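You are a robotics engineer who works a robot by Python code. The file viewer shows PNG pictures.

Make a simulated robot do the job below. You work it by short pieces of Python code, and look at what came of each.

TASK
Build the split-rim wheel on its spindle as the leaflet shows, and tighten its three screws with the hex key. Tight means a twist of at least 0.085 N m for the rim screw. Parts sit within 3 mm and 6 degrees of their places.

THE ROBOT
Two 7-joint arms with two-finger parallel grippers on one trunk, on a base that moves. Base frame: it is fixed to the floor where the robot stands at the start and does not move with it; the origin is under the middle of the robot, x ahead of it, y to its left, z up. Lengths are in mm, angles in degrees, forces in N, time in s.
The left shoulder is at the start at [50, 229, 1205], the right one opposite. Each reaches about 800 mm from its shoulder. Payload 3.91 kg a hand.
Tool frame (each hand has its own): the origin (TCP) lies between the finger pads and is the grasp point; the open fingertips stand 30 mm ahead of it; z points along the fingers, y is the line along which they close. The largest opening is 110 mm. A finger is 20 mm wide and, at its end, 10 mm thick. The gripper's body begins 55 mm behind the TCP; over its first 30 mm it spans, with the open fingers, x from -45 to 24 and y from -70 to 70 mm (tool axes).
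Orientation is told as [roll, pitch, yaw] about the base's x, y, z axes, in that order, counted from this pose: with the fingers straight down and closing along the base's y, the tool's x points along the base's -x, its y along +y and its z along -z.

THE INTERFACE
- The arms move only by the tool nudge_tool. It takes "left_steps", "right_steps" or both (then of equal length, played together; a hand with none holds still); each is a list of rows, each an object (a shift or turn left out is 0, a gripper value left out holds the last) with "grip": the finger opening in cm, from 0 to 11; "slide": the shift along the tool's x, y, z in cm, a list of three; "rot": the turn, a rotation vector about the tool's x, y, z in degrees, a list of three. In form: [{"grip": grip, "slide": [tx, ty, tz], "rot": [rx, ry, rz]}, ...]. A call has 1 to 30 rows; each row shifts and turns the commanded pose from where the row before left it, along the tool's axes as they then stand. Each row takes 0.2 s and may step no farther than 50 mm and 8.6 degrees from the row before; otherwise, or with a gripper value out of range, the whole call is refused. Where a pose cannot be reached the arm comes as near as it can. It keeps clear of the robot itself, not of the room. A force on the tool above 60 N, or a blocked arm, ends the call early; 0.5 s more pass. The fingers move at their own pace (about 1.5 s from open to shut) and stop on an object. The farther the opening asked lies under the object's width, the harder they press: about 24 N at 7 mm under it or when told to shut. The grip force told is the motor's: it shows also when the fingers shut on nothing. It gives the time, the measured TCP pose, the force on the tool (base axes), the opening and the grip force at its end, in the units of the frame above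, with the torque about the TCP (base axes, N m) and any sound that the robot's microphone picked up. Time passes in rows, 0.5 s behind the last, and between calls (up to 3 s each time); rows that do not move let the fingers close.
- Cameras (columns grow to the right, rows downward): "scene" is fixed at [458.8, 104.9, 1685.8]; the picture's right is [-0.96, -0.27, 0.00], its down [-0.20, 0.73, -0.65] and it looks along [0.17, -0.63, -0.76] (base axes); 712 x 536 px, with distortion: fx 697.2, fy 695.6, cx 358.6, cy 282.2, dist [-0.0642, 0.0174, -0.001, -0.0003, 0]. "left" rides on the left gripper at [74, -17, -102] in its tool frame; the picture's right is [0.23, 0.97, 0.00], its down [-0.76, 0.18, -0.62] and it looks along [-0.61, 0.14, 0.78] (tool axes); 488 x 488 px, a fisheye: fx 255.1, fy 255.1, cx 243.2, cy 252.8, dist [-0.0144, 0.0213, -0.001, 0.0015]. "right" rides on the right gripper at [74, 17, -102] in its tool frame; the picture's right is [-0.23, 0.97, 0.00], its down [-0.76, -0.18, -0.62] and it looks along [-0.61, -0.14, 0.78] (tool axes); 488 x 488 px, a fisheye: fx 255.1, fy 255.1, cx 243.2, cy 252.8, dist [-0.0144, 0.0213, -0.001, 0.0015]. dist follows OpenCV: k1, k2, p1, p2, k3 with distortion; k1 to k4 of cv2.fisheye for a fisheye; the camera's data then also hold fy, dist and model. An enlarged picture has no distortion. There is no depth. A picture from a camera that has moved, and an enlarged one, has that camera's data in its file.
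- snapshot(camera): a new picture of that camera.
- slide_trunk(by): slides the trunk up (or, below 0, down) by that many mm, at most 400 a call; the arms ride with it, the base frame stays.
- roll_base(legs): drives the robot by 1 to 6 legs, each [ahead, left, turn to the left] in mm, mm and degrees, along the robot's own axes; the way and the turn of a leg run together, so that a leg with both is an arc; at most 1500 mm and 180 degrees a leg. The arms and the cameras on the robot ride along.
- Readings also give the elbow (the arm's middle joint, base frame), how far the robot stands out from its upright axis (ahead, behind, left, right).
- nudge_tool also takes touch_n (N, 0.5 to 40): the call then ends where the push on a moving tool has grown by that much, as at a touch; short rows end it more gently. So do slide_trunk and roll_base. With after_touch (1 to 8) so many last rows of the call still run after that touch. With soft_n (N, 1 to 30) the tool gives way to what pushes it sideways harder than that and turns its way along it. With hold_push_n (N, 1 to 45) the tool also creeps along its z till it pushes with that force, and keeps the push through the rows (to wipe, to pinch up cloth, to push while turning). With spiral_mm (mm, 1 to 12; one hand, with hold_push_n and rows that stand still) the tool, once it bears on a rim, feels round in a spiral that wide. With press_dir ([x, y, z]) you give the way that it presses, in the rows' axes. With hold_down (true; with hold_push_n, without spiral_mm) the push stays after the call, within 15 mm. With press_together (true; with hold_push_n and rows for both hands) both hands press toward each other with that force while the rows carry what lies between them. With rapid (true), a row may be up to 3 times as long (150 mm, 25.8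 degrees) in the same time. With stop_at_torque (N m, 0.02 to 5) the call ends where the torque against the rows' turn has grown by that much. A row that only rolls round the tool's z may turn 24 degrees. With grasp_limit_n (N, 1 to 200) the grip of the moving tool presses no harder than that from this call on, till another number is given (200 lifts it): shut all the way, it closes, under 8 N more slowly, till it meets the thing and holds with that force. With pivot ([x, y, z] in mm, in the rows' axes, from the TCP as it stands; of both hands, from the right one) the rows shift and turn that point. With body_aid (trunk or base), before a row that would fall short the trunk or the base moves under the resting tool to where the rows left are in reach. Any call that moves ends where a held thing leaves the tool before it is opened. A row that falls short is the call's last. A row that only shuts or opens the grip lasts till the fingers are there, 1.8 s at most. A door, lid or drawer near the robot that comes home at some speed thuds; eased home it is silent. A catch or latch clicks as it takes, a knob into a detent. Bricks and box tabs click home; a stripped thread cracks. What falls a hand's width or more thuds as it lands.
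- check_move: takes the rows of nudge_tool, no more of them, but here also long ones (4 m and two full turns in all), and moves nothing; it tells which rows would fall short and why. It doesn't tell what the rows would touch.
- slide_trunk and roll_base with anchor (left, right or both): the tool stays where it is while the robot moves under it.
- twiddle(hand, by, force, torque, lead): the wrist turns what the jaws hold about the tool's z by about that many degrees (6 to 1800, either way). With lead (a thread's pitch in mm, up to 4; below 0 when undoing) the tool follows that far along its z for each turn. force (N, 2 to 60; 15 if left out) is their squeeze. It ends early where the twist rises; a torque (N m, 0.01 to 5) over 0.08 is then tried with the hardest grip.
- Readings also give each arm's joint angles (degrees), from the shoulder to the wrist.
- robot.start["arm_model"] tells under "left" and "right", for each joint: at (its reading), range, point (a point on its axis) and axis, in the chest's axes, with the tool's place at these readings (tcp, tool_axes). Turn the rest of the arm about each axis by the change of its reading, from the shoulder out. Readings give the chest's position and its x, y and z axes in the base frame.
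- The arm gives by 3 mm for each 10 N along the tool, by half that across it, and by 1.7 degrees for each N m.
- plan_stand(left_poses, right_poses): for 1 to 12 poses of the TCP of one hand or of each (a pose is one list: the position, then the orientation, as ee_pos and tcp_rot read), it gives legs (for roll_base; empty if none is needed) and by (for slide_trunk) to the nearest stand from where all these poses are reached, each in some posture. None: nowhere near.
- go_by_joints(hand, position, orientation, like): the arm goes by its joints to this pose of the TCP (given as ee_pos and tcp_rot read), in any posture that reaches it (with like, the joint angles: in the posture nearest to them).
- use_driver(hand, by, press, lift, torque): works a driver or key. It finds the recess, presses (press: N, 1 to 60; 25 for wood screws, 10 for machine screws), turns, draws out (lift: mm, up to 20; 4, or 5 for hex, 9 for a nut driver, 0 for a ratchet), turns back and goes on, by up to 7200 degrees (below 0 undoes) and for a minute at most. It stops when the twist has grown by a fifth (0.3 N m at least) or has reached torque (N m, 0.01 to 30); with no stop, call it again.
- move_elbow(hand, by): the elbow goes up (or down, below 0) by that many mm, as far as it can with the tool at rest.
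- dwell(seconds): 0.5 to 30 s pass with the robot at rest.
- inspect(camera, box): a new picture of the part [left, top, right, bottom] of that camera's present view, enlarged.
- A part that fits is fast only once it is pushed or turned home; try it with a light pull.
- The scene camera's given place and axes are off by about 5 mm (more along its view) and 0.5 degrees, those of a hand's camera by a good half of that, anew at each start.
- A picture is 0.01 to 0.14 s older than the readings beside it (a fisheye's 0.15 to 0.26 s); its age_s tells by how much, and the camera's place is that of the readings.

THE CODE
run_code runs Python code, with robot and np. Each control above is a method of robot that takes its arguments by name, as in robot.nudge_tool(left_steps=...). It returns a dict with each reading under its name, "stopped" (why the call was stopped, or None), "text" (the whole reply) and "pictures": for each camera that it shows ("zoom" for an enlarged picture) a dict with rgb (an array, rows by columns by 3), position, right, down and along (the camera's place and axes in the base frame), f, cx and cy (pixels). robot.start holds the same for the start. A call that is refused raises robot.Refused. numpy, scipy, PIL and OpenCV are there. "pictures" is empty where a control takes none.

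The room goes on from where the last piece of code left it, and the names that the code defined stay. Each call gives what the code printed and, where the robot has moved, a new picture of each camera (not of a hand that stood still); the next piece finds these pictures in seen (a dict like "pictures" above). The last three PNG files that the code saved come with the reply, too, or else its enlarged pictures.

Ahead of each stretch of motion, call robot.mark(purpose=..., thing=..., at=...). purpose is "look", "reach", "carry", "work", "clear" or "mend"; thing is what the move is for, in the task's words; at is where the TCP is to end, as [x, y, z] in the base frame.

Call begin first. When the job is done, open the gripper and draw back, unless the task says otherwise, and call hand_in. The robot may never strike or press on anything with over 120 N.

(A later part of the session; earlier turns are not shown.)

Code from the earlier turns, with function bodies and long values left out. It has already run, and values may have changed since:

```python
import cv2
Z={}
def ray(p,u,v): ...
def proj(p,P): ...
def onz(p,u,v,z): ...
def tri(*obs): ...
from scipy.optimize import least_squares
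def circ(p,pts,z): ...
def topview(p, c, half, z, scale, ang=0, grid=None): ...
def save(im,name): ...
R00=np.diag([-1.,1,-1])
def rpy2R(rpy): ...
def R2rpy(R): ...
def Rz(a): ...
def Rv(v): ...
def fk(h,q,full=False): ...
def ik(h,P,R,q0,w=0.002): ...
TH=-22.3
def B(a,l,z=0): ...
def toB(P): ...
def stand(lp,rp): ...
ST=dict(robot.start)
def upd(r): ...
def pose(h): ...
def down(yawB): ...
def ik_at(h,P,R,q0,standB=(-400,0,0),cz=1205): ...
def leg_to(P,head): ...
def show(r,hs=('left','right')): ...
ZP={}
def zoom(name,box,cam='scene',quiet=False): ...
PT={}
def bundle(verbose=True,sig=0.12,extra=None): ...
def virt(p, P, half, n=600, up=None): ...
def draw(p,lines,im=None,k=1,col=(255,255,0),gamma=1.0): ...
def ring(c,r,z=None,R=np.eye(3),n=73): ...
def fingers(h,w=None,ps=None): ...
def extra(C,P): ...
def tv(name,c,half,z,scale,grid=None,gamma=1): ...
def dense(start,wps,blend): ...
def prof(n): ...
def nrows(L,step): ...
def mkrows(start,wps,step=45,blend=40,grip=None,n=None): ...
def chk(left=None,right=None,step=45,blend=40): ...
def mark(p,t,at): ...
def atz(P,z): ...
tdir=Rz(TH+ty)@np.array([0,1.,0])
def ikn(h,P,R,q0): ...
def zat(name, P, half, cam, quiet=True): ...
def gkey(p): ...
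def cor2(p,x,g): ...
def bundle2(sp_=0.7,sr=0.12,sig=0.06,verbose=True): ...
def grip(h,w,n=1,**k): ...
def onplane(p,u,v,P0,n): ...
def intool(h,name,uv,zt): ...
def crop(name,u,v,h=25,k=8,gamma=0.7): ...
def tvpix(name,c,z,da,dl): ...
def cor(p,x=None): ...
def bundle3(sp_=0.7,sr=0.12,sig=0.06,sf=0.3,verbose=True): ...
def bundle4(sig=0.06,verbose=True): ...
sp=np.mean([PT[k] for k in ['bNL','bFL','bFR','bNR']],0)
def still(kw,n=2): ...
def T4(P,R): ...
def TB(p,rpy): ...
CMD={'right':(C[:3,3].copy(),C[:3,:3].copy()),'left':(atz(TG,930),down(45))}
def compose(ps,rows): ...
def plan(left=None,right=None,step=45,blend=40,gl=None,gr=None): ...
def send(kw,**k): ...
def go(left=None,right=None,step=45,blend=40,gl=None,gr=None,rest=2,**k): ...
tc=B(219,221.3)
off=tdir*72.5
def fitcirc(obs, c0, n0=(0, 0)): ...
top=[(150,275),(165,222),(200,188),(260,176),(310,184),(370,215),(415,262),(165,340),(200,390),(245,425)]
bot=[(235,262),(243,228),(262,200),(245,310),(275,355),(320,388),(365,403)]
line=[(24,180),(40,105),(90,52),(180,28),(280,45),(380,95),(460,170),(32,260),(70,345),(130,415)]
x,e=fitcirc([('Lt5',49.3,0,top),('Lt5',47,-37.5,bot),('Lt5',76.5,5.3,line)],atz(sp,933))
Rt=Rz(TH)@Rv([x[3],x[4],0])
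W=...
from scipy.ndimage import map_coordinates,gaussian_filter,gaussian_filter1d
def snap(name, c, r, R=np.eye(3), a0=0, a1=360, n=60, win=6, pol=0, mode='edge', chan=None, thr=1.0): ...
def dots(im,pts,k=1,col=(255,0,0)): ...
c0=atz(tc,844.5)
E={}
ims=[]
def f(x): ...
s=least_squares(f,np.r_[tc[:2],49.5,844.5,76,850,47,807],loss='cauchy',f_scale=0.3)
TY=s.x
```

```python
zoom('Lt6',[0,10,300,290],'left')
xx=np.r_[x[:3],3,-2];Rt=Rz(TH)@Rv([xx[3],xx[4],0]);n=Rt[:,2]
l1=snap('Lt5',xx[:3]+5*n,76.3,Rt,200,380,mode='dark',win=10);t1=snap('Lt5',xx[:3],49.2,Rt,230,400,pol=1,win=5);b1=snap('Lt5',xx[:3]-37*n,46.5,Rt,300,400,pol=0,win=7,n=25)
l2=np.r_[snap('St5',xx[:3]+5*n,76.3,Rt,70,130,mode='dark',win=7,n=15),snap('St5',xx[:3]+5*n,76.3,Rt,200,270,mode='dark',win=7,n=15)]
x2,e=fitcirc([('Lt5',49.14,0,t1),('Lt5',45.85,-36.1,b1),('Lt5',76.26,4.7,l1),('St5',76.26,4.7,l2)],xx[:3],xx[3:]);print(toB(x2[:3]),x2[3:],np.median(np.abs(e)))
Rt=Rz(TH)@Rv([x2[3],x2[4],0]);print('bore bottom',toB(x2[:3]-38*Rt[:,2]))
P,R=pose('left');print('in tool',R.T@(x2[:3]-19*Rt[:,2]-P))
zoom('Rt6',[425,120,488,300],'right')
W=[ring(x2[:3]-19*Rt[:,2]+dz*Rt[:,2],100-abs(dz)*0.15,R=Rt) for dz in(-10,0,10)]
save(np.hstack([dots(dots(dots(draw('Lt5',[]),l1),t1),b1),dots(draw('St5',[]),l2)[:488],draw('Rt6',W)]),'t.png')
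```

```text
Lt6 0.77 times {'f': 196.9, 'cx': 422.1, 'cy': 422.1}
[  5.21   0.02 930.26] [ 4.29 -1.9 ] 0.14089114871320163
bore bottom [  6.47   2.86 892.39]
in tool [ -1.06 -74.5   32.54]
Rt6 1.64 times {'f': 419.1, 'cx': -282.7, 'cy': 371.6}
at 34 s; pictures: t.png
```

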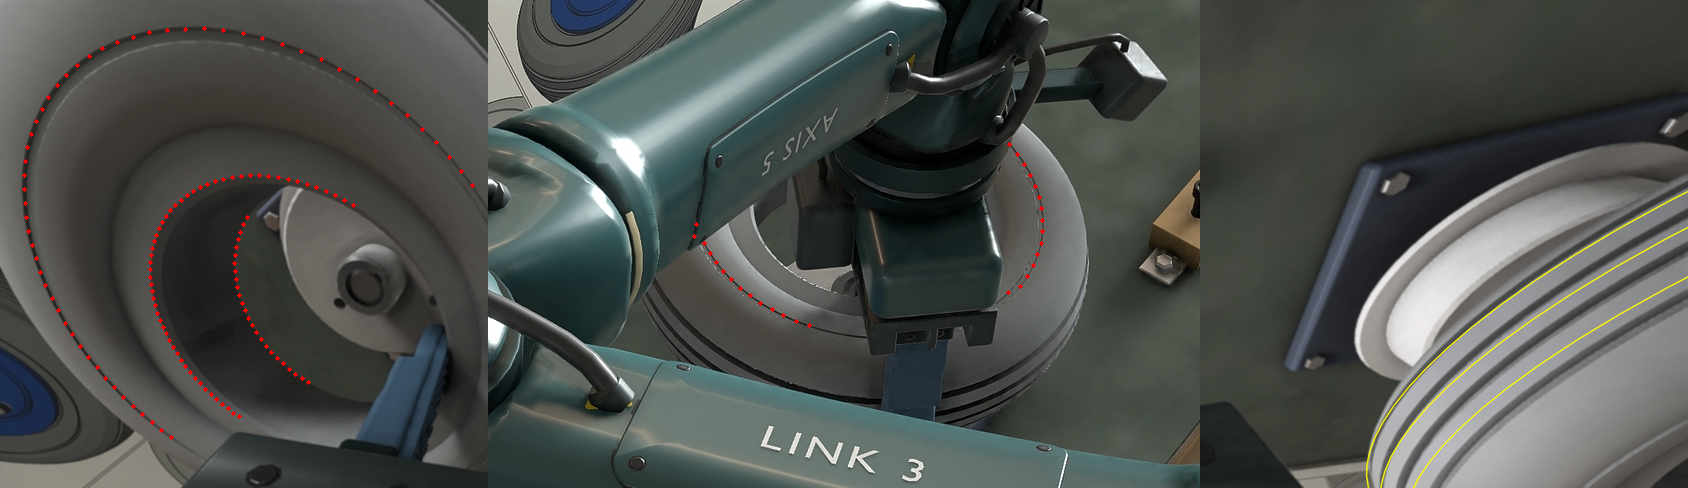

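```python
P,R=pose('left');cT=R.T@(x2[:3]-19*Rt[:,2]-P)
RL=Rz(TH)@Rv([-x2[3],-x2[4],0])@Rz(-TH)@R
def tyre_at(z,d=(0,0)): return (atz(sp,z)+Rz(TH)@np.array([d[0],d[1],0])-RL@cT,RL)
r=go(left=[tyre_at(897,(-0.5,-0.7)),tyre_at(878,(-0.5,-0.7))],step=9,blend=8,rest=3)
zoom('Lt7',[25,85,225,275],'left');zoom('St7',[320,235,480,395])
P,R=pose('left');c=P+R@cT;Rt=R@RL.T;print(toB(c))
W=[ring(c+19*Rt[:,2],49.14,R=Rt),ring(c-17.1*Rt[:,2],45.85,R=Rt),ring(c+23.7*Rt[:,2],76.26,R=Rt),ring(sp,45,853),ring(sp,12.6,875.7)]
save(np.hstack([draw('Lt7',W,k=2),draw('St7',W,k=2)[:976,250:1250]]),'t.png')
```

```text
stopped: None | clock 36.7
left B [-49.5   54.82 907.4 ] rpy [-1.7, 4.3, 22.6] F [-0.5, 0.0, -7.1] T [0.43, 0.21, 0.02] w 52.8 gf 23.8 q [86.2, 29.0, -107.1, 115.6, -99.4, 70.3, -46.8]
left joints allow a turn about the tool's z of: [120.0, -220.0]
  meas-cmd [ 0.94  1.03 -1.04] [ 0.05 -0.2  -0.02]
Lt7 1.40 times {'f': 358.0, 'cx': 513.5, 'cy': 420.2}
St7 3.35 times {'f': 2334.5, 'cx': 216.5, 'cy': 158.5}
[  2.88   0.53 877.09]
at 37 s; pictures: scene, left, t.png
```

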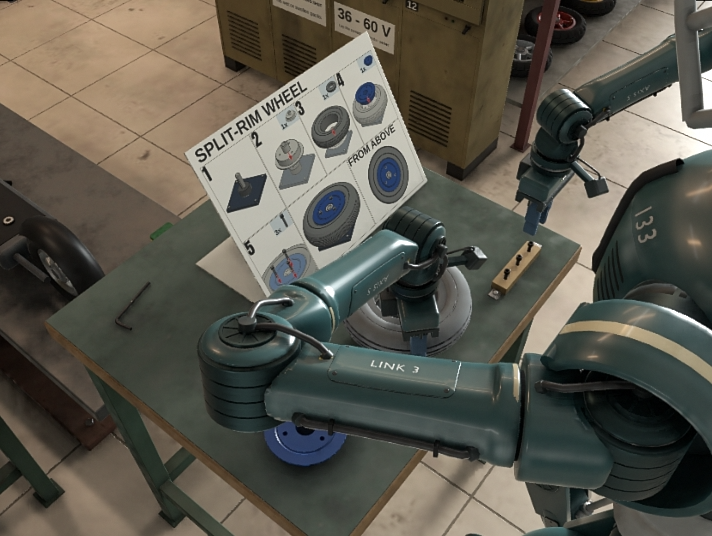

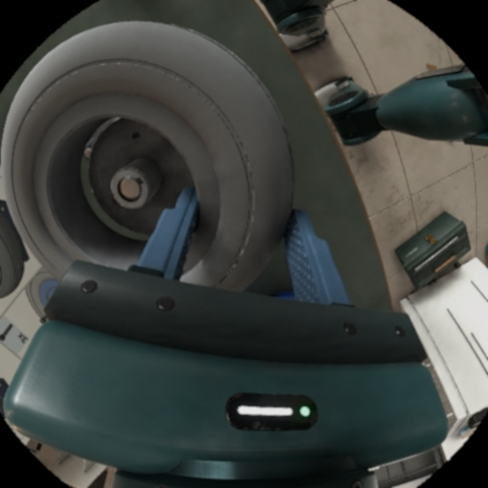

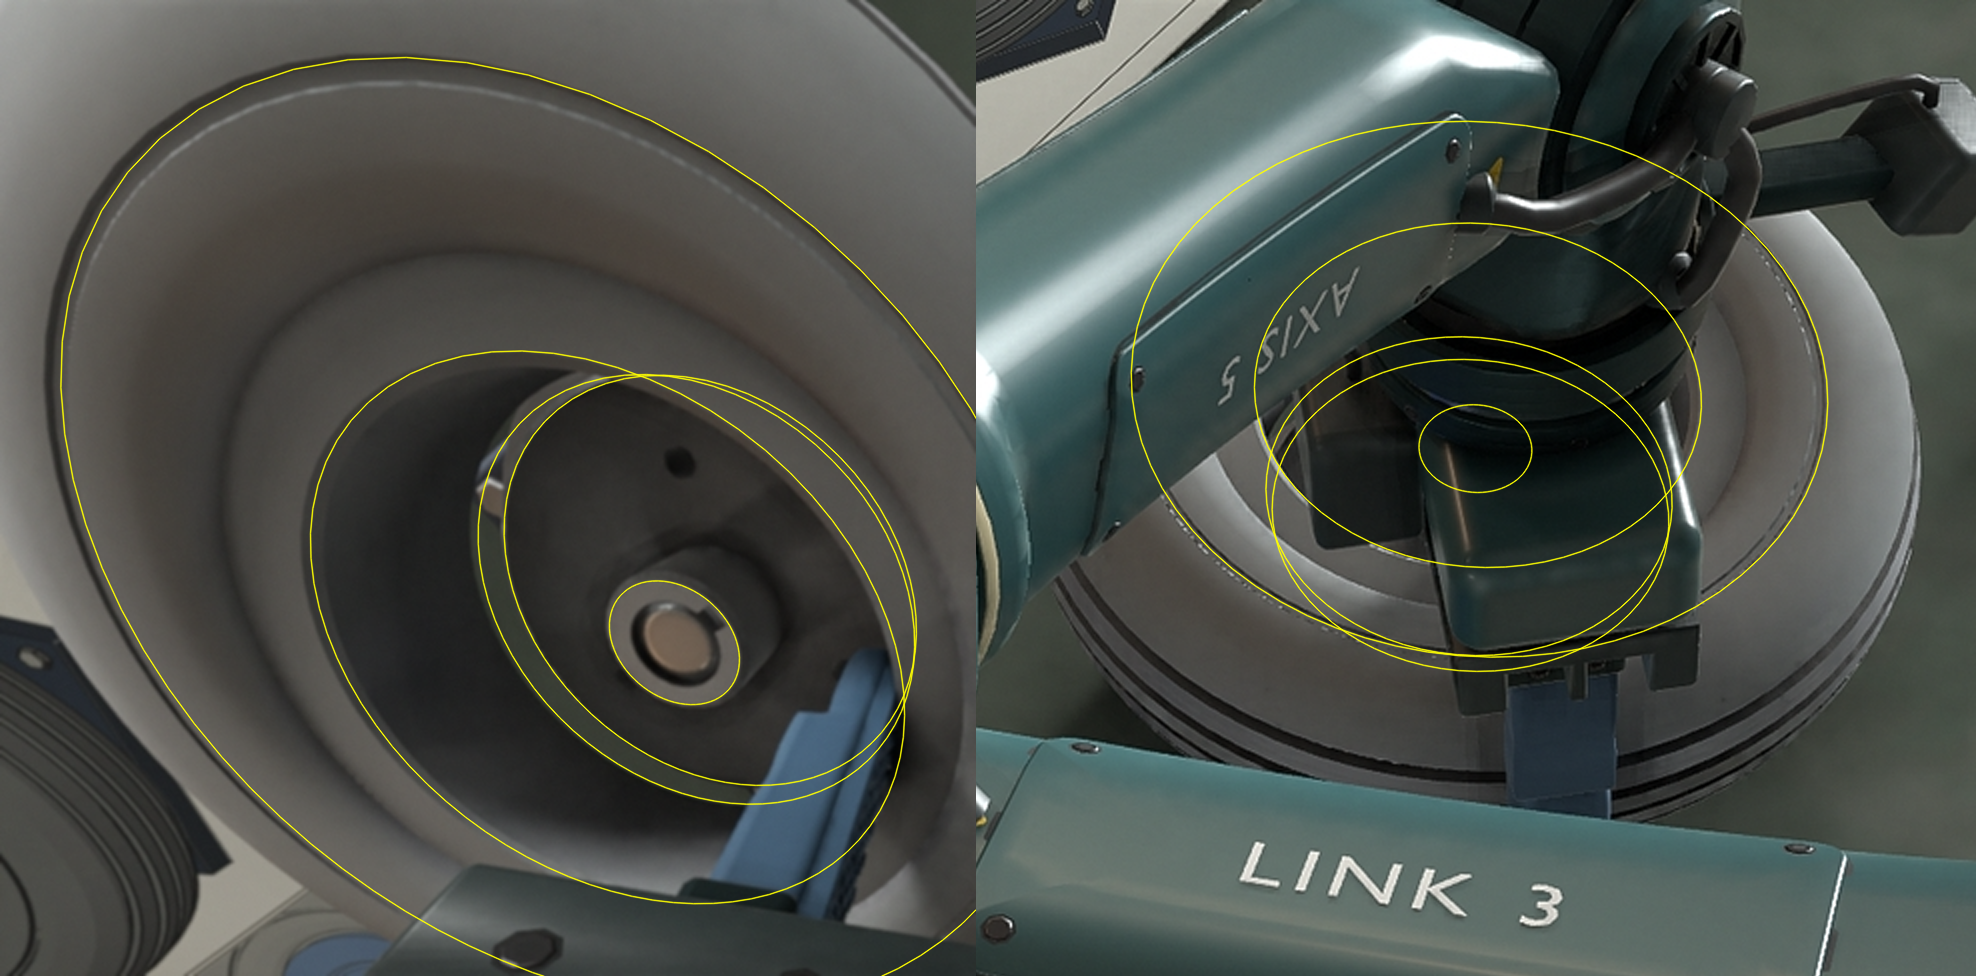

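```python
r=go(left=[tyre_at(870,(-1.2,-0.3)),tyre_at(851,(-1.2,-0.3))],step=4,blend=3,rest=2,touch_n=11)
P,R=pose('left');print('tyre mid',toB(P+R@cT))
```

```text
stopped: stopped in row 11 (left hand): the force on the tool changed by as much as was asked; the commanded pose now lies on the row's line, as far along as the tool got | clock 39.4
left B [-50.45  54.75 884.4 ] rpy [-2.4, 4.3, 22.1] F [-0.2, -0.4, -5.8] T [0.47, 0.1, -0.06] w 52.8 gf 24.4 q [83.6, 28.9, -108.7, 114.5, -103.2, 68.0, -47.1]
left joints allow a turn about the tool's z of: [120.0, -240.0]
stopped in row 11 (left hand): the force on the tool changed by as much as was asked; the commanded pose now lies on the row's line, as far along as the tool got
  meas-cmd [0.7  0.57 2.96] [-0.44 -0.69 -0.47]
  CMD reset
tyre mid [  1.76  -0.2  855.01]
at 39 s; pictures: scene, left
```

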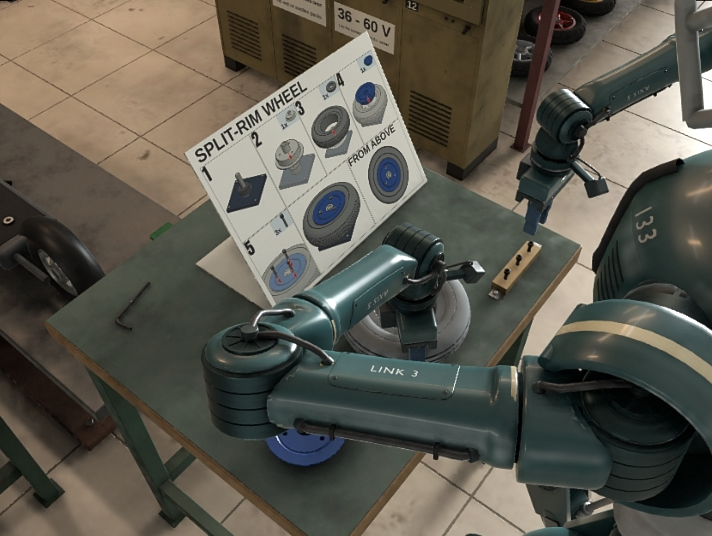

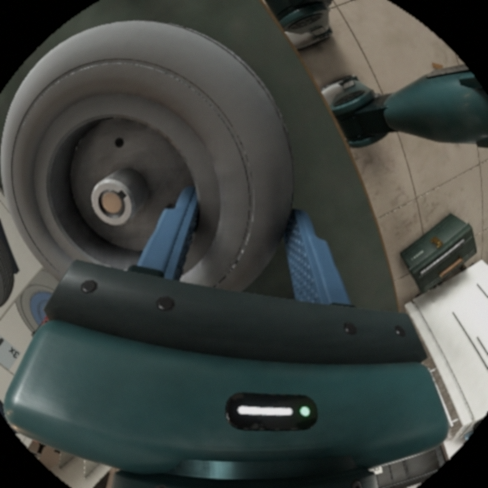

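```python
bc=np.mean([PT[k] for k in ['bh1','bh2','bh3']],0);print(toB(bc))
P,R=pose('left')
mark('clear','tyre',P+[0,0,50])
r=send({'left_steps':[{'grip':6.6,'slide':[0,0,-0.08]},{},{}]})
BG=bc+tdir*34
mark('reach','blue rim half',atz(BG,848))
r=go(left=[(atz(P,940),down(45)),(atz(BG,935),down(45)),(atz(BG,875),down(45))],step=36,blend=40,gl=None,rest=3)
zoom('St8',[330,250,480,385]);zat('Lb3',bc,62,'left')
```

```text
[  4.73 231.67 823.2 ]
stopped: None | clock 40.4
left B [-49.24  54.71 884.8 ] rpy [-2.4, 4.3, 22.1] F [-0.7, 0.2, -0.7] T [-0.01, 0.01, 0.0] w 66.8 gf 0.0 q [83.6, 28.9, -108.6, 114.4, -103.0, 68.1, -47.2]
left joints allow a turn about the tool's z of: [120.0, -240.0]
  meas-cmd [ 1.19 -0.11 -0.4 ] [0. 0. 0.]
stopped: None | clock 43.4
left B [-17.85 256.19 874.6 ] rpy [0.4, -0.1, 22.7] F [-0.4, -0.2, 0.1] T [0.0, 0.02, 0.01] w 66.8 gf 0.2 q [84.9, 59.6, -112.1, 114.8, -104.2, 67.7, -76.2]
left joints allow a turn about the tool's z of: [90.0, -250.0]
  meas-cmd [ 1.47  0.48 -0.4 ] [0.35 0.21 0.  ]
St8 3.97 times {'f': 2766.8, 'cx': 171.1, 'cy': 128.0}
at 43 s; pictures: scene, left, 140_zoom.png, 142_zoom.png
```

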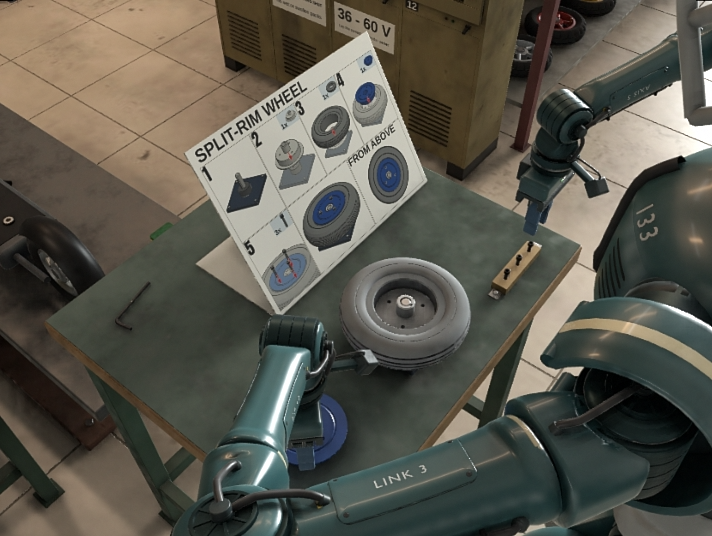

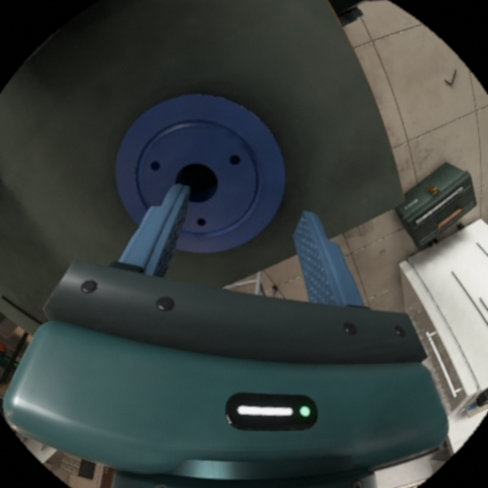

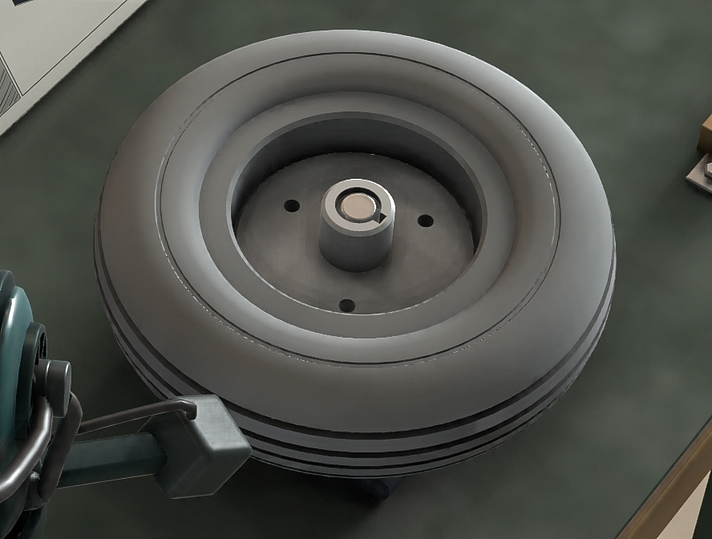

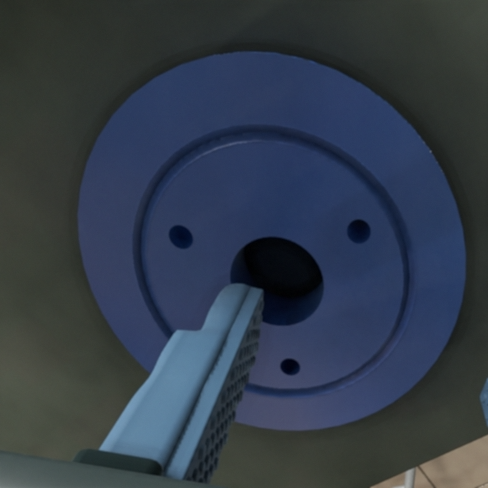

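```python
l2=snap('St8',atz(sp,876.5),76.3,mode='dark',win=8);t2=snap('St8',atz(sp,872),49.1,a0=240,a1=400,pol=1,win=4)
x3,e=fitcirc([('St8',76.26,4.7,l2),('St8',49.14,0,t2)],atz(sp,872));print('tyre',toB(x3[:3]),x3[3:],np.median(np.abs(e)))
for z in [871,872,873]: c,rr,e=circ(cor('St8'),l2,z+4.7);print(z,toB([*c,0]),rr,np.std(e))
def hole(name,P,r,win=4,chan=None,R=np.eye(3),thr=0.3,it=2):
    # centre of a dark round hole in the plane through P
    P=np.array(P,float)
    for _ in range(it):
        pts=snap(name,P,r,R,n=36,win=win,pol=1,chan=chan,thr=thr);X=np.array([onplane(cor(name),u,v,P,R[:,2]) for u,v in pts]);Y=((X-P)@R)[:,:2]
        s=least_squares(lambda x:np.linalg.norm(Y-x[:2],axis=1)-x[2],[0,0,r],loss='cauchy',f_scale=0.1);P=P+R@np.r_[s.x[:2],0];r=s.x[2]
    return P,r,len(pts)
def pattern(H):
    H=np.array(H);c=H.mean(0);d=np.array([toB(h)-toB(c) for h in H]);an=np.degrees(np.arctan2(d[:,1],d[:,0]))
    return toB(c),np.hypot(d[:,0],d[:,1]),an
def hp(c,ang,z): return atz(c,z)+Rz(TH+ang)@np.array([30,0,0.])
WH=[hole('St8',hp(sp,a,853),3.1) for a in(0,120,240)];print([(round(h[1],2),h[2]) for h in WH],pattern([h[0] for h in WH]))
BH=[hole('Lb3',onz(cor('Lb3'),*uv,823.2),3.3,chan=[0,0,1]) for uv in[(359,231),(181,237),(290,367)]];print([(round(h[1],2),h[2]) for h in BH],pattern([h[0] for h in BH]))
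print(hole('Lb3',bc,14.2,chan=[0,0,1]),hole('blue',bc,14.2,chan=[0,0,1]),bc)
o=snap('Lb3',bc,58,a0=150,a1=400,pol=-1,chan=[-1,0,1],win=8);c,rr,e=circ(cor('Lb3'),o,823.2);print(toB([*c,0]),rr,np.std(e))
```

```text
tyre [  8.02  -9.48 859.96] [ 0.1  -0.67] 0.23099048679012313
871 [ 3.46 -1.81  0.  ] 75.42 0.47058412283742285
872 [ 3.03 -1.12  0.  ] 75.32 0.4702392712462691
873 [ 2.6  -0.43  0.  ] 75.23 0.4692138519789126
[(np.float64(3.02), 36), (np.float64(3.08), 36), (np.float64(3.02), 36)] (array([  2.33,   0.63, 853.  ]), array([30.02, 30.02, 29.95]), array([  -0.31,  119.85, -120.23]))
[(np.float64(3.33), 36), (np.float64(3.35), 36), (np.float64(3.26), 36)] (array([  4.11, 230.82, 823.2 ]), array([30.11, 30.08, 30.17]), array([-179.89,  -60.05,   59.98]))
(array([ 656.39, -328.99,  823.2 ]), np.float64(14.295476085556583), 34) (array([ 657.32, -328.5 ,  823.2 ]), np.float64(14.328297223891093), 36) [ 657.28 -328.45  823.2 ]
[  4.08 230.91   0.  ] 58.25 0.12356978158933646
at 43 s; pictures: none, as the robot has not moved
```

```python
W=[ring(sp,49.14,872),ring(sp,76.26,876.7),ring(sp,45,853),ring(sp,47,870)]
im=draw('St8',W,k=2);dots(im,l2,2);dots(im,t2,2,(0,255,0))
W=[ring(TY[:2],49.14,843.77),ring(TY[:2],76.26,848.48),ring(TY[:2],47,841.8)]
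im2=draw('tyre',W,k=2);dots(im2,E['tyre','line'],2)
save(np.vstack([im[50:850],im2[50:850]]),'t.png')
for nm,pts,zs in [('St8',t2,(871,872,873)),('tyre',E['tyre','top'],(843,844,845))]:
    for z in zs: c,rr,e=circ(cor(nm),pts,z);print(nm,z,toB([*c,0]),rr,np.std(e))
c,rr,e=circ(cor('tyre'),E['tyre','line'],848.5);print(toB([*c,0]),rr,np.std(e))
```

```text
St8 871 [ 4.01 -2.61  0.  ] 47.73 0.5568287937558146
St8 872 [ 3.58 -1.92  0.  ] 47.67 0.5562543383101735
St8 873 [ 3.15 -1.23  0.  ] 47.61 0.5561818997014876
tyre 843 [221.09 220.29   0.  ] 49.41 0.6086116187627992
tyre 844 [220.42 220.69   0.  ] 49.35 0.607097050112128
tyre 845 [219.75 221.1    0.  ] 49.29 0.607097050112128
[221.09 219.8    0.  ] 75.66 0.5025504673385771
at 43 s; pictures: t.png
```

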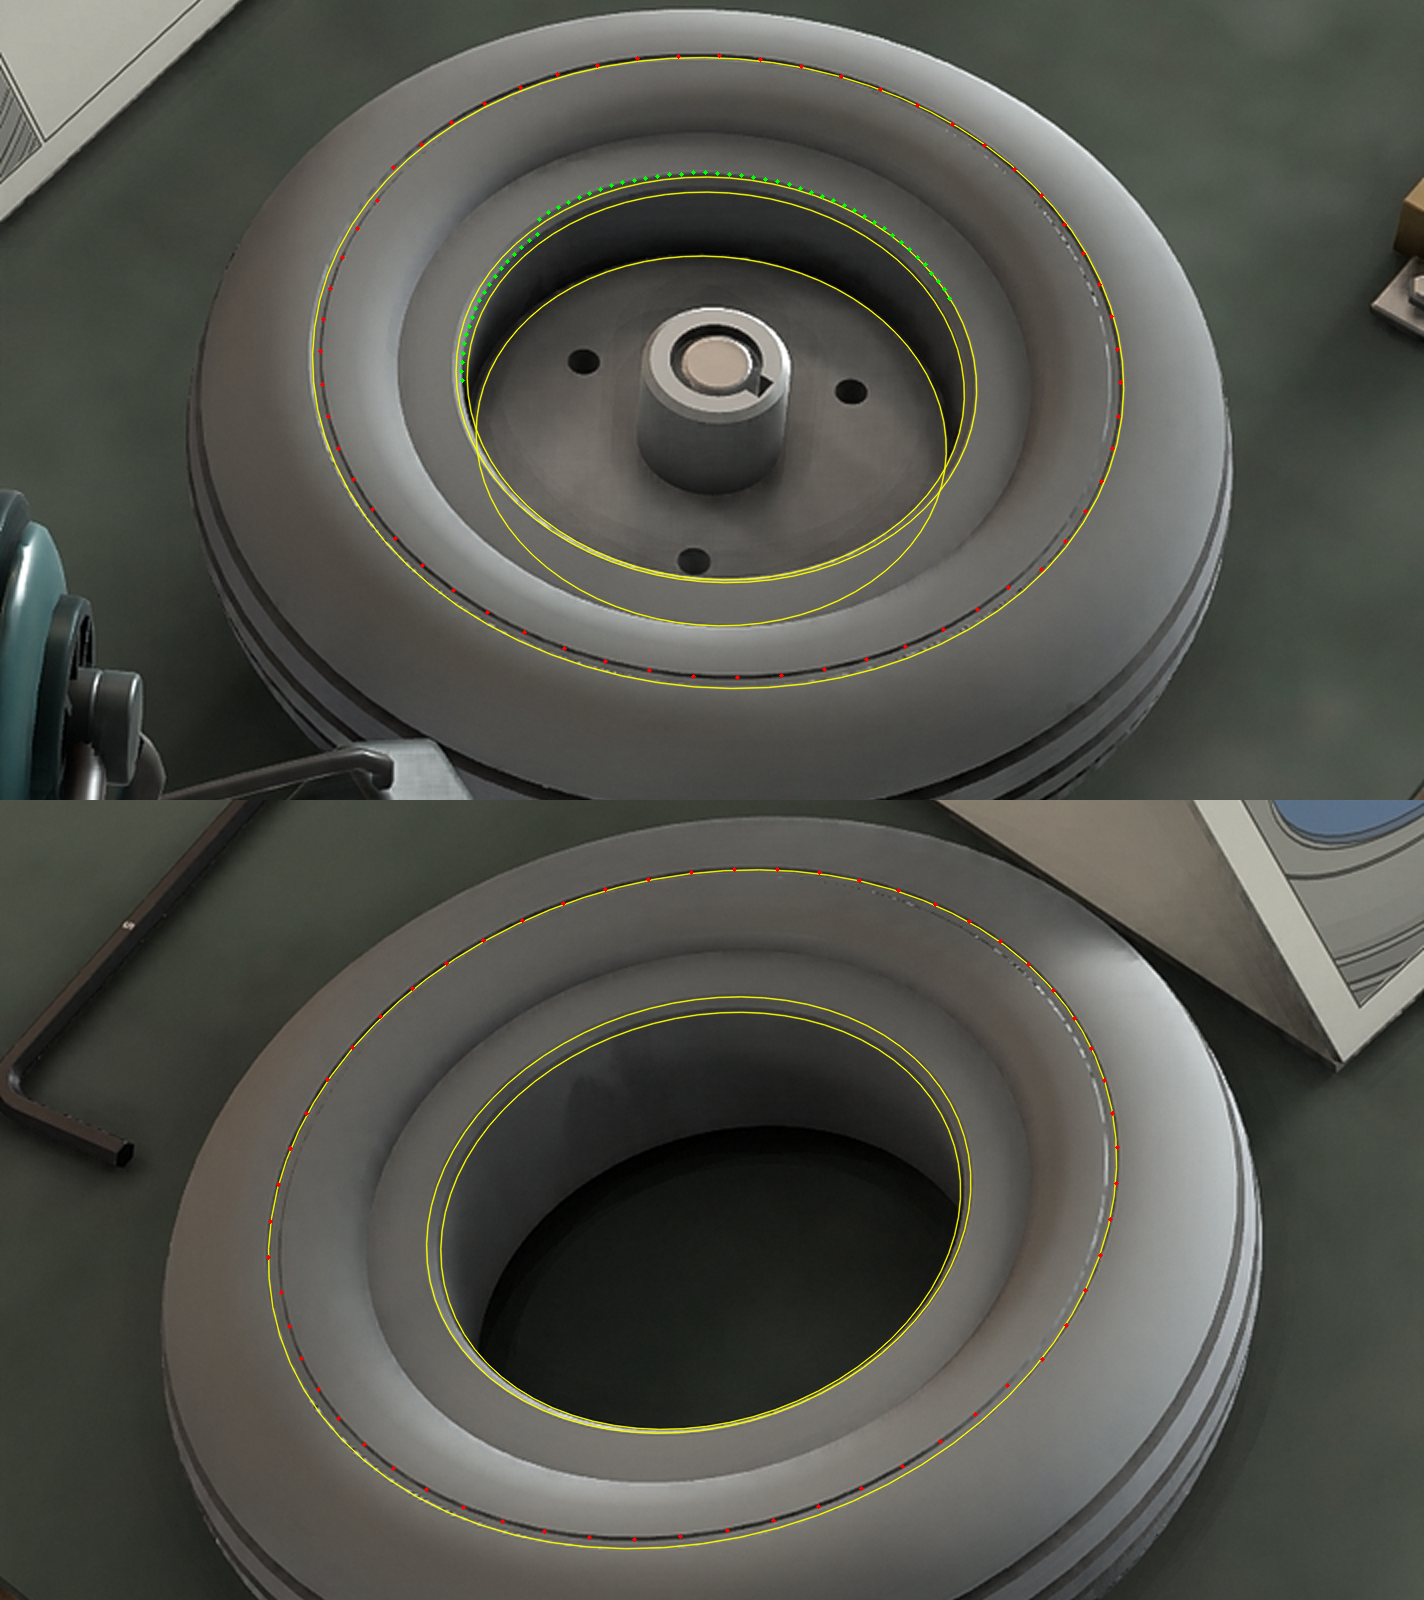

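```python
CMD['left']=pose('left')
bc2=B(4.0,230.9,823.6);BG=bc2+tdir*34.1
r=go(left=[(atz(BG,860),down(45)),(atz(BG,848.5),down(45))],step=7,blend=5,gl=58,rest=2)
P,R=pose('left');print('centre in tool',R.T@(bc2-P))
zat('Lb4',bc2,62,'left')
```

```text
stopped: None | clock 45.3
left B [-20.45 254.9  848.5 ] rpy [-0.1, 0.0, 22.7] F [-0.3, -0.4, 0.4] T [-0.01, -0.04, 0.01] w 57.8 gf 0.0 q [84.1, 58.2, -115.6, 113.5, -106.3, 63.5, -75.0]
left joints allow a turn about the tool's z of: [100.0, -250.0]
  meas-cmd [-0.34 -0.11  0.  ] [-0.07 -0.07 -0.  ]
centre in tool [ -0.32 -34.22  24.96]
at 45 s; pictures: scene, left, 146_zoom.png
```

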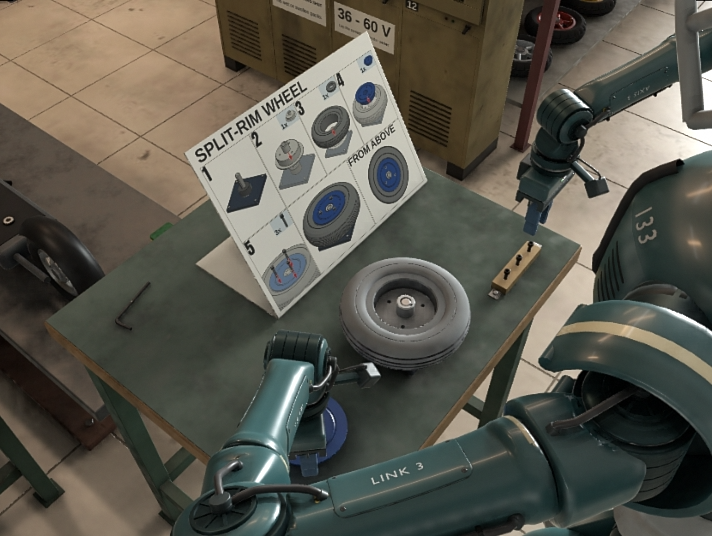

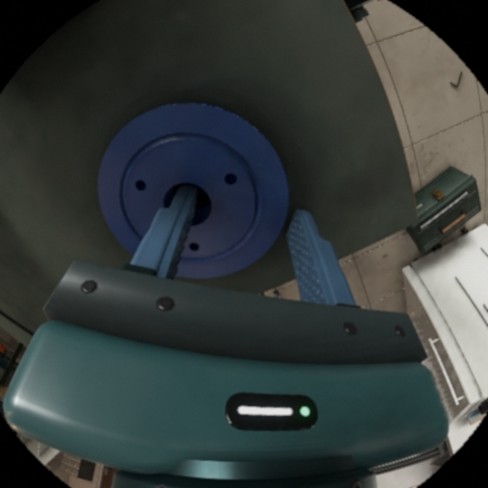

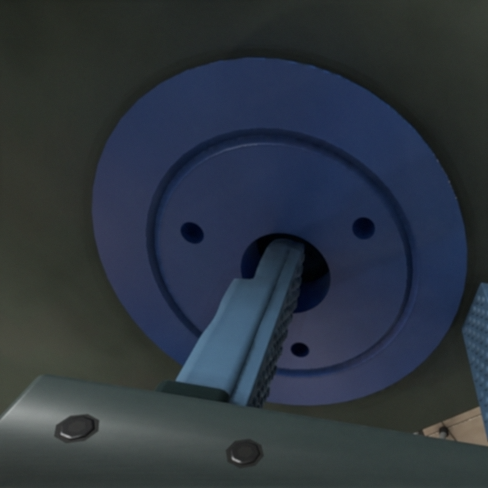

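```python
r=grip('left',0)
if 43<ST['left_grip_width']<52:
    mark('carry','blue rim half',atz(sp+Rz(TH-15)@np.array([0,34.1,0]),906))
    r=go(left=[(atz(BG,868),down(45))],step=7)
    P,R=pose('left');zat('Lb5',P+R@[0,-34,25],62,'left')
```

```text
stopped: None | clock 46.3
left B [-20.4  255.03 848.5 ] rpy [-0.1, 0.0, 22.7] F [-0.4, 0.4, -0.9] T [0.07, -0.03, -0.01] w 47.2 gf 23.4 q [84.1, 58.2, -115.6, 113.4, -106.3, 63.5, -75.0]
left joints allow a turn about the tool's z of: [100.0, -250.0]
stopped: None | clock 47.8
left B [-21.69 254.5  869.7 ] rpy [-0.4, 0.2, 22.8] F [-0.8, -0.7, -2.3] T [0.1, 0.01, 0.0] w 47.2 gf 23.9 q [86.1, 59.6, -114.3, 115.6, -104.6, 65.9, -75.3]
left joints allow a turn about the tool's z of: [100.0, -250.0]
  meas-cmd [-1.58 -0.51  1.7 ] [-0.42 -0.14  0.1 ]
at 48 s; pictures: scene, left, 151_zoom.png
```

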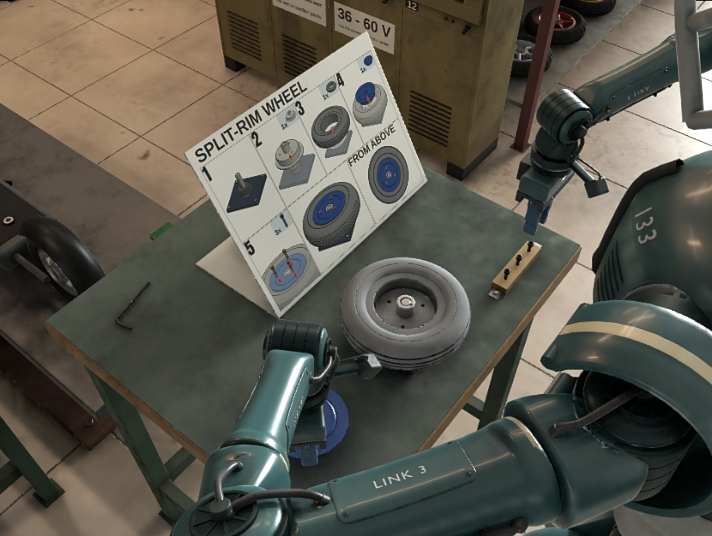

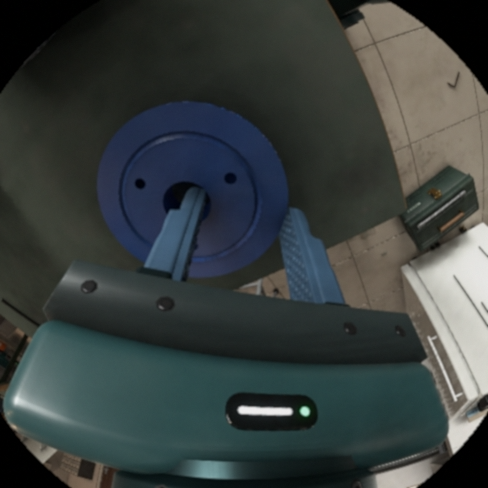

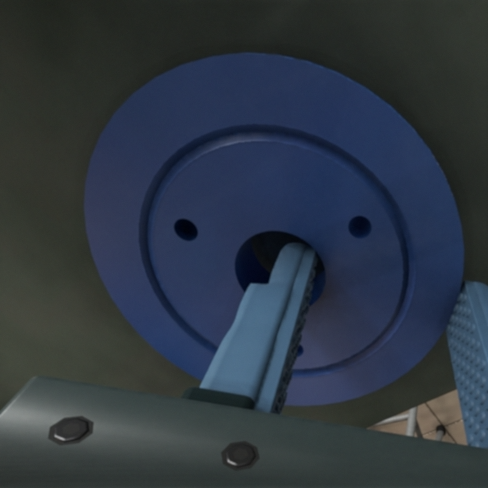

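```python
Rb=down(-15.2);BP=sp-Rb@np.array([0,-34.1,0])
r=go(left=[(atz(BG,955),down(35)),(atz(BP,955),Rb),(atz(BP,935),Rb)],step=26,blend=40,rest=3)
P,R=pose('left');zat('Lb6',P+R@[0,-34,25],64,'left');zat('Sb6',atz(sp,900),75,'scene')
```

```text
stopped: None | clock 52.3
left B [ 11.22  31.41 936.1 ] rpy [0.1, -0.3, -37.4] F [0.2, -0.3, -1.1] T [0.1, -0.04, -0.03] w 47.2 gf 23.7 q [91.5, 21.2, -105.8, 102.6, -92.3, 74.7, -113.4]
left joints allow a turn about the tool's z of: [50.0, -280.0]
  meas-cmd [-0.07 -1.69  1.1 ] [ 0.02 -0.32  0.1 ]
at 52 s; pictures: scene, left, 155_zoom.png, 157_zoom.png
```

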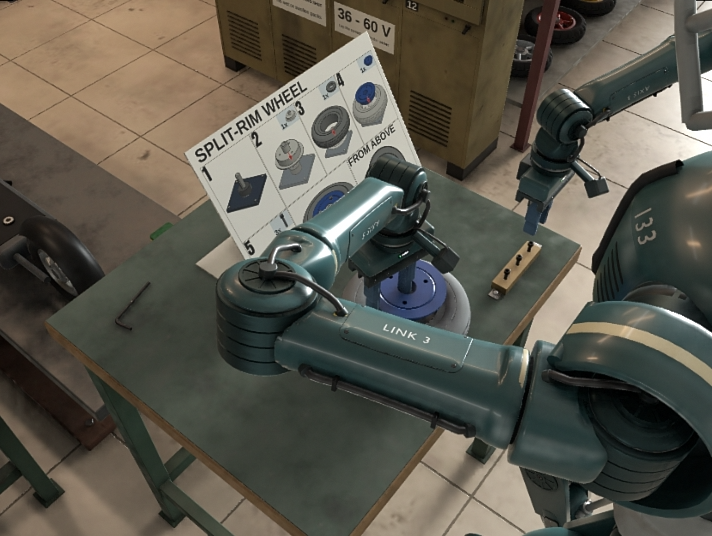

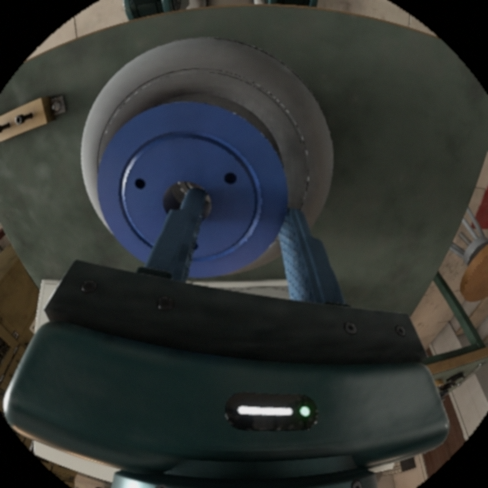

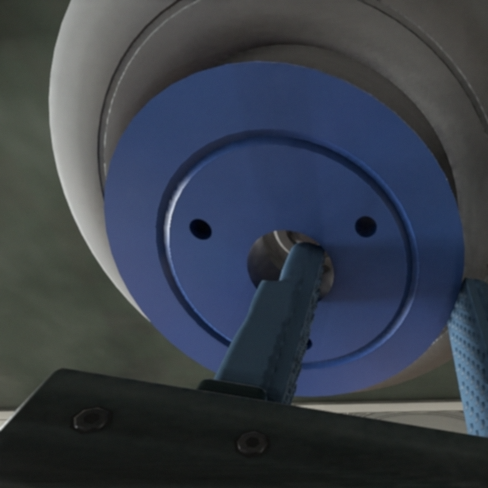

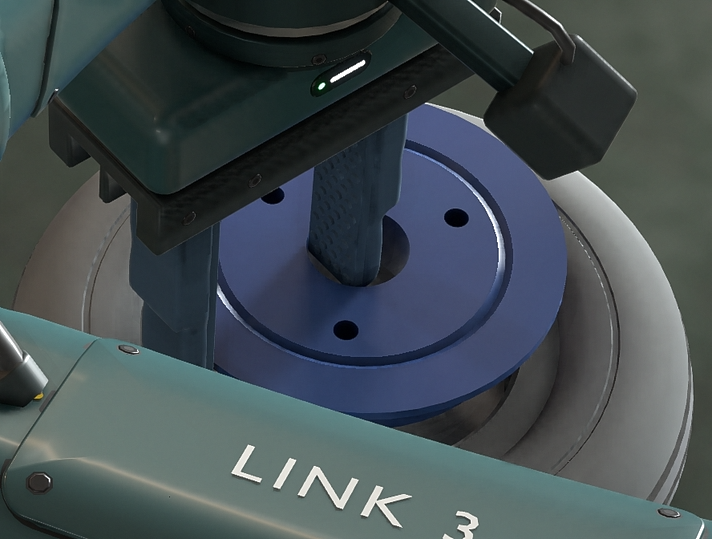

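```python
P,R=pose('left');c=P+R@[0,-34.1,25]
hl=[hole('Lb6',onz(cor('Lb6'),*uv,c[2]),3.3,chan=[0,0,1]) for uv in[(366,227),(201,229)]]
hs=[hole('Sb6',onz(cor('Sb6'),*uv,c[2]),3.3,chan=[0,0,1]) for uv in[(346,329),(456,217)]]
for a,b in zip(hl,hs): print(toB(a[0]),toB(b[0]),a[1:],b[1:],toB(tri(('Lb6',0,0) and (cor('Lb6'),*proj(cor('Lb6'),a[0])[0]),(cor('Sb6'),*proj(cor('Sb6'),b[0])[0]))[0]))
for H in(hl,hs):
    d=toB(H[0][0])-toB(H[1][0]);print('yaw',np.degrees(np.arctan2(-d[0],d[1])),np.linalg.norm(d))
o=snap('Lb6',c,58,a0=100,a1=390,pol=-1,chan=[-1,0,1],win=9)
os_=snap('Sb6',c,58,a0=215,a1=275,pol=-1,chan=[-1,0,1],win=7,n=20)
xb,e=fitcirc([('Lb6',58,0,o)],c);print(toB(xb[:3]),xb[3:],np.median(np.abs(e)))
def fb(x):
    Rr=Rz(TH)@Rv([x[3],x[4],0])@Rz(x[5]);res=[np.linalg.norm(onplane(cor('Lb6'),u,v,x[:3],Rr[:,2])-x[:3])-58 for u,v in o]
    for nm,H,w in(('Lb6',hl,4),('Sb6',hs,1)):
        for h,a in zip(H,(120,240)):
            oo=cor(nm)['position'];d=h[0]-oo;d/=np.linalg.norm(d);res+=list(w*np.cross(x[:3]+Rr@Rz(a)@[30,0,0]-oo,d))
    return np.array(res)
s=least_squares(fb,np.r_[c,0,0,0],loss='soft_l1',f_scale=0.3);XB=s.x;print(toB(XB[:3]),XB[3:],s.fun[-12:],'in tool',R.T@(XB[:3]-P))
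l3=snap('Lb6',atz(sp,877),76.3,a0=90,a1=260,mode='dark',win=8);print(toB([*circ(cor('Lb6'),l3,877.2)[0],0]),circ(cor('Lb6'),l3,877.2)[1])
save(np.hstack([dots(dots(draw('Lb6',[],k=2),o,2),l3,2),draw('Sb6',[ring(XB[:3],58),ring(XB[:3],14.3)],k=2)[:976,400:1300]]),'t.png')
```

```text
[-14.97  25.66 911.04] [-12.53  26.96 911.04] (np.float64(3.2676125701652916), 36) (np.float64(3.3631994854559886), 36) [-12.71  25.5  908.54]
[-15.68 -25.7  911.04] [-13.47 -24.8  911.04] (np.float64(3.235829425671421), 36) (np.float64(3.3495337881673026), 36) [-12.87 -27.74 906.92]
yaw -0.7876276561450751 51.37245288505379
yaw -1.0339243432443797 51.76931093167633
[  0.54  -0.71 909.52] [ 0.03 -0.69] 0.15266885166944633
[  0.44  -0.7  909.51] [ 0.01 -0.76 -0.78] [ 0.31  0.15  0.08 -0.09  0.29 -0.19 -0.5  -1.82  1.38 -0.38 -1.63  1.36] in tool [  2.18 -33.86  26.52]
[ 0.31 -1.05  0.  ] 75.09
at 52 s; pictures: t.png
```

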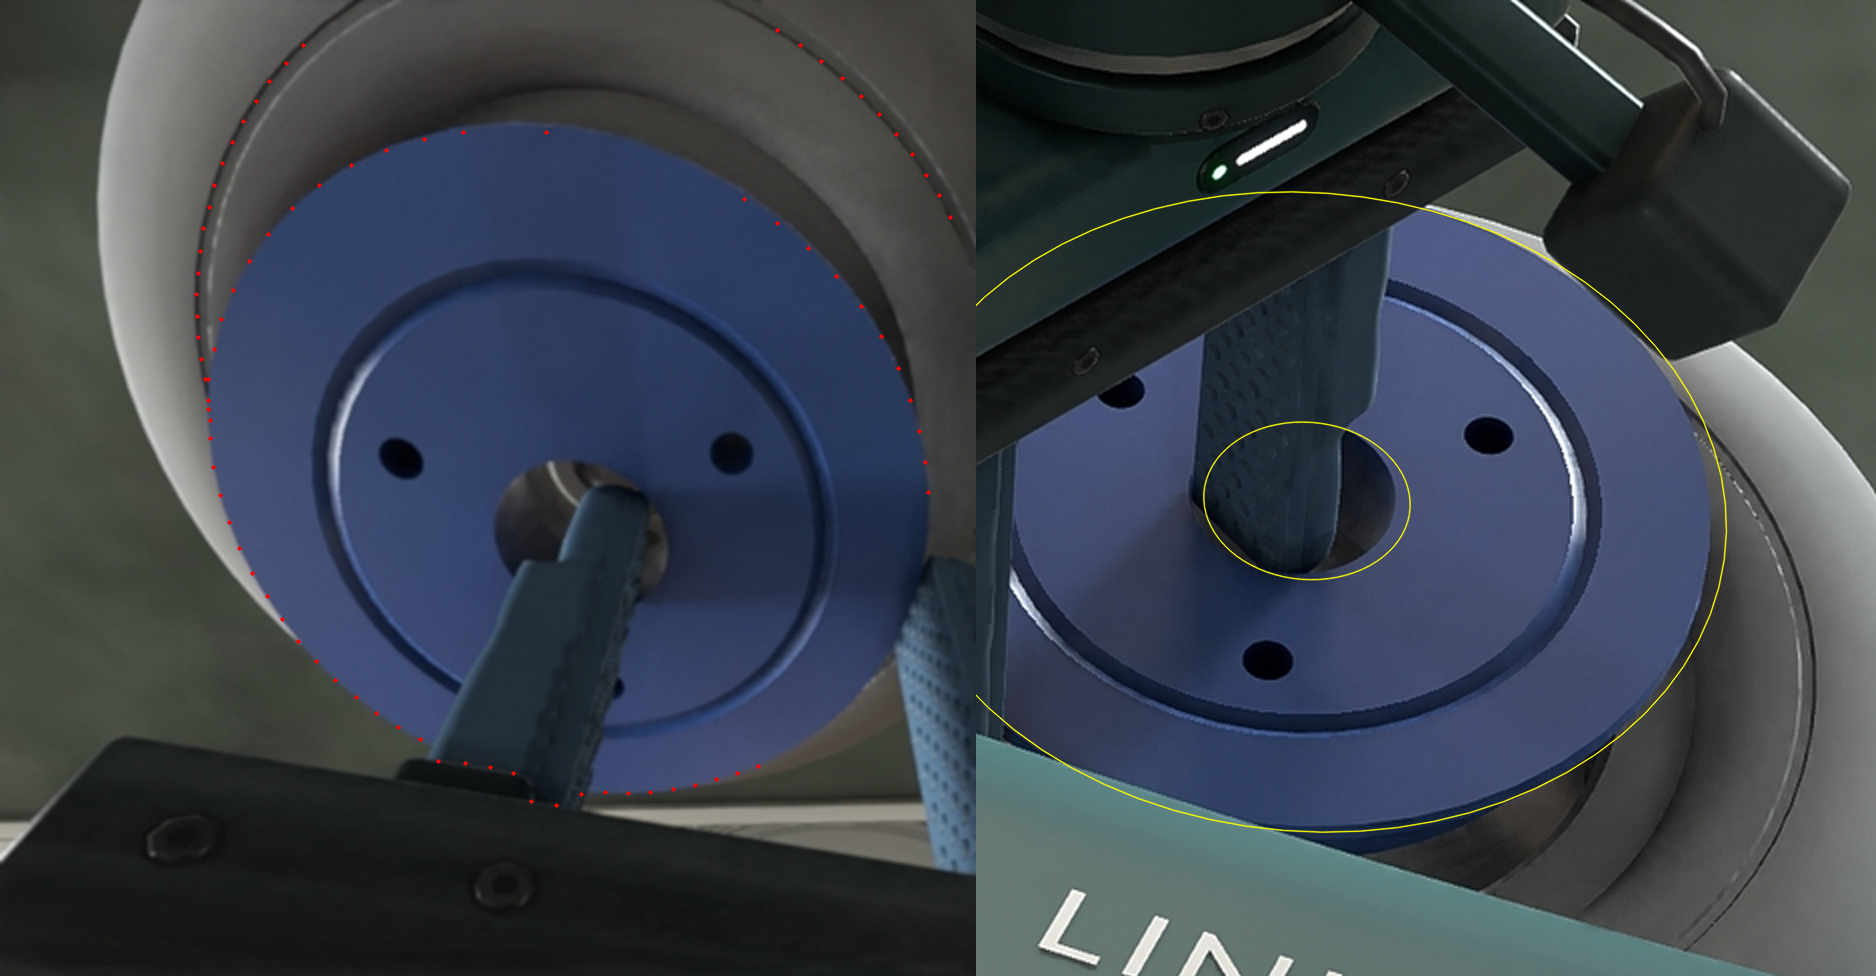

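```python
for nm,uvs in [('Lb4',[(364,228),(192,233)]),('Lb5',[(359,227),(185,229)]),('Lb6',[(366,227),(201,229)])]:
    P,R=ZP[nm];q=Z[nm]
    print(nm,'cam in tool',R.T@(q['position']-P),R.T@q['along'],q['f'],q['cx'],q['cy'])
    H=[R.T@(hole(nm,onplane(cor(nm),*uv,P+R@[0,0,25],R[:,2]),3.3,chan=[0,0,1],R=R@R00)[0]-P) for uv in uvs];d=H[0]-H[1];m=(H[0]+H[1])/2
    nn=np.array([-d[1],d[0],0])/np.linalg.norm(d)
    print('  ',H,np.linalg.norm(d),'centre',m+15*nn,np.degrees(np.arctan2(d[0],d[1])))
P,R=pose('left');zat('Lf5',P+R@[10,-23.6,30],12,'left');zat('Lf6',P+R@[10,23.6,30],12,'left')
save(np.hstack([draw('Lf5',fingers('left'),gamma=.7),draw('Lf6',fingers('left'),gamma=.7),draw('Sb6',fingers('left'),gamma=.7)[:488]]),'f.png')
```

```text
Lb4 cam in tool [  74.08  -16.34 -101.67] [-0.6   0.14  0.78] 442.6 385.7 359.9
   [array([ 22.17, -13.27,  25.  ]), array([  8.95, -62.94,  25.  ])] 51.399254443767234 centre [  1.06 -34.24  25.  ] 14.9092258053318
Lb5 cam in tool [  74.93  -17.1  -102.32] [-0.61  0.14  0.78] 446.5 382.5 361.3
   [array([ 22.51, -13.94,  25.  ]), array([  9.84, -64.09,  25.  ])] 51.72129494949635 centre [  1.63 -35.34  25.  ] 14.184383977818028
Lb6 cam in tool [  75.53  -14.93 -101.42] [-0.61  0.14  0.78] 424.1 387.4 354.3
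   [array([ 23.9 , -12.41,  25.  ]), array([ 11.17, -62.22,  25.  ])] 51.419688652661634 centre [  3.  -33.6  25. ] 14.3340882523274
at 52 s; pictures: f.png
```

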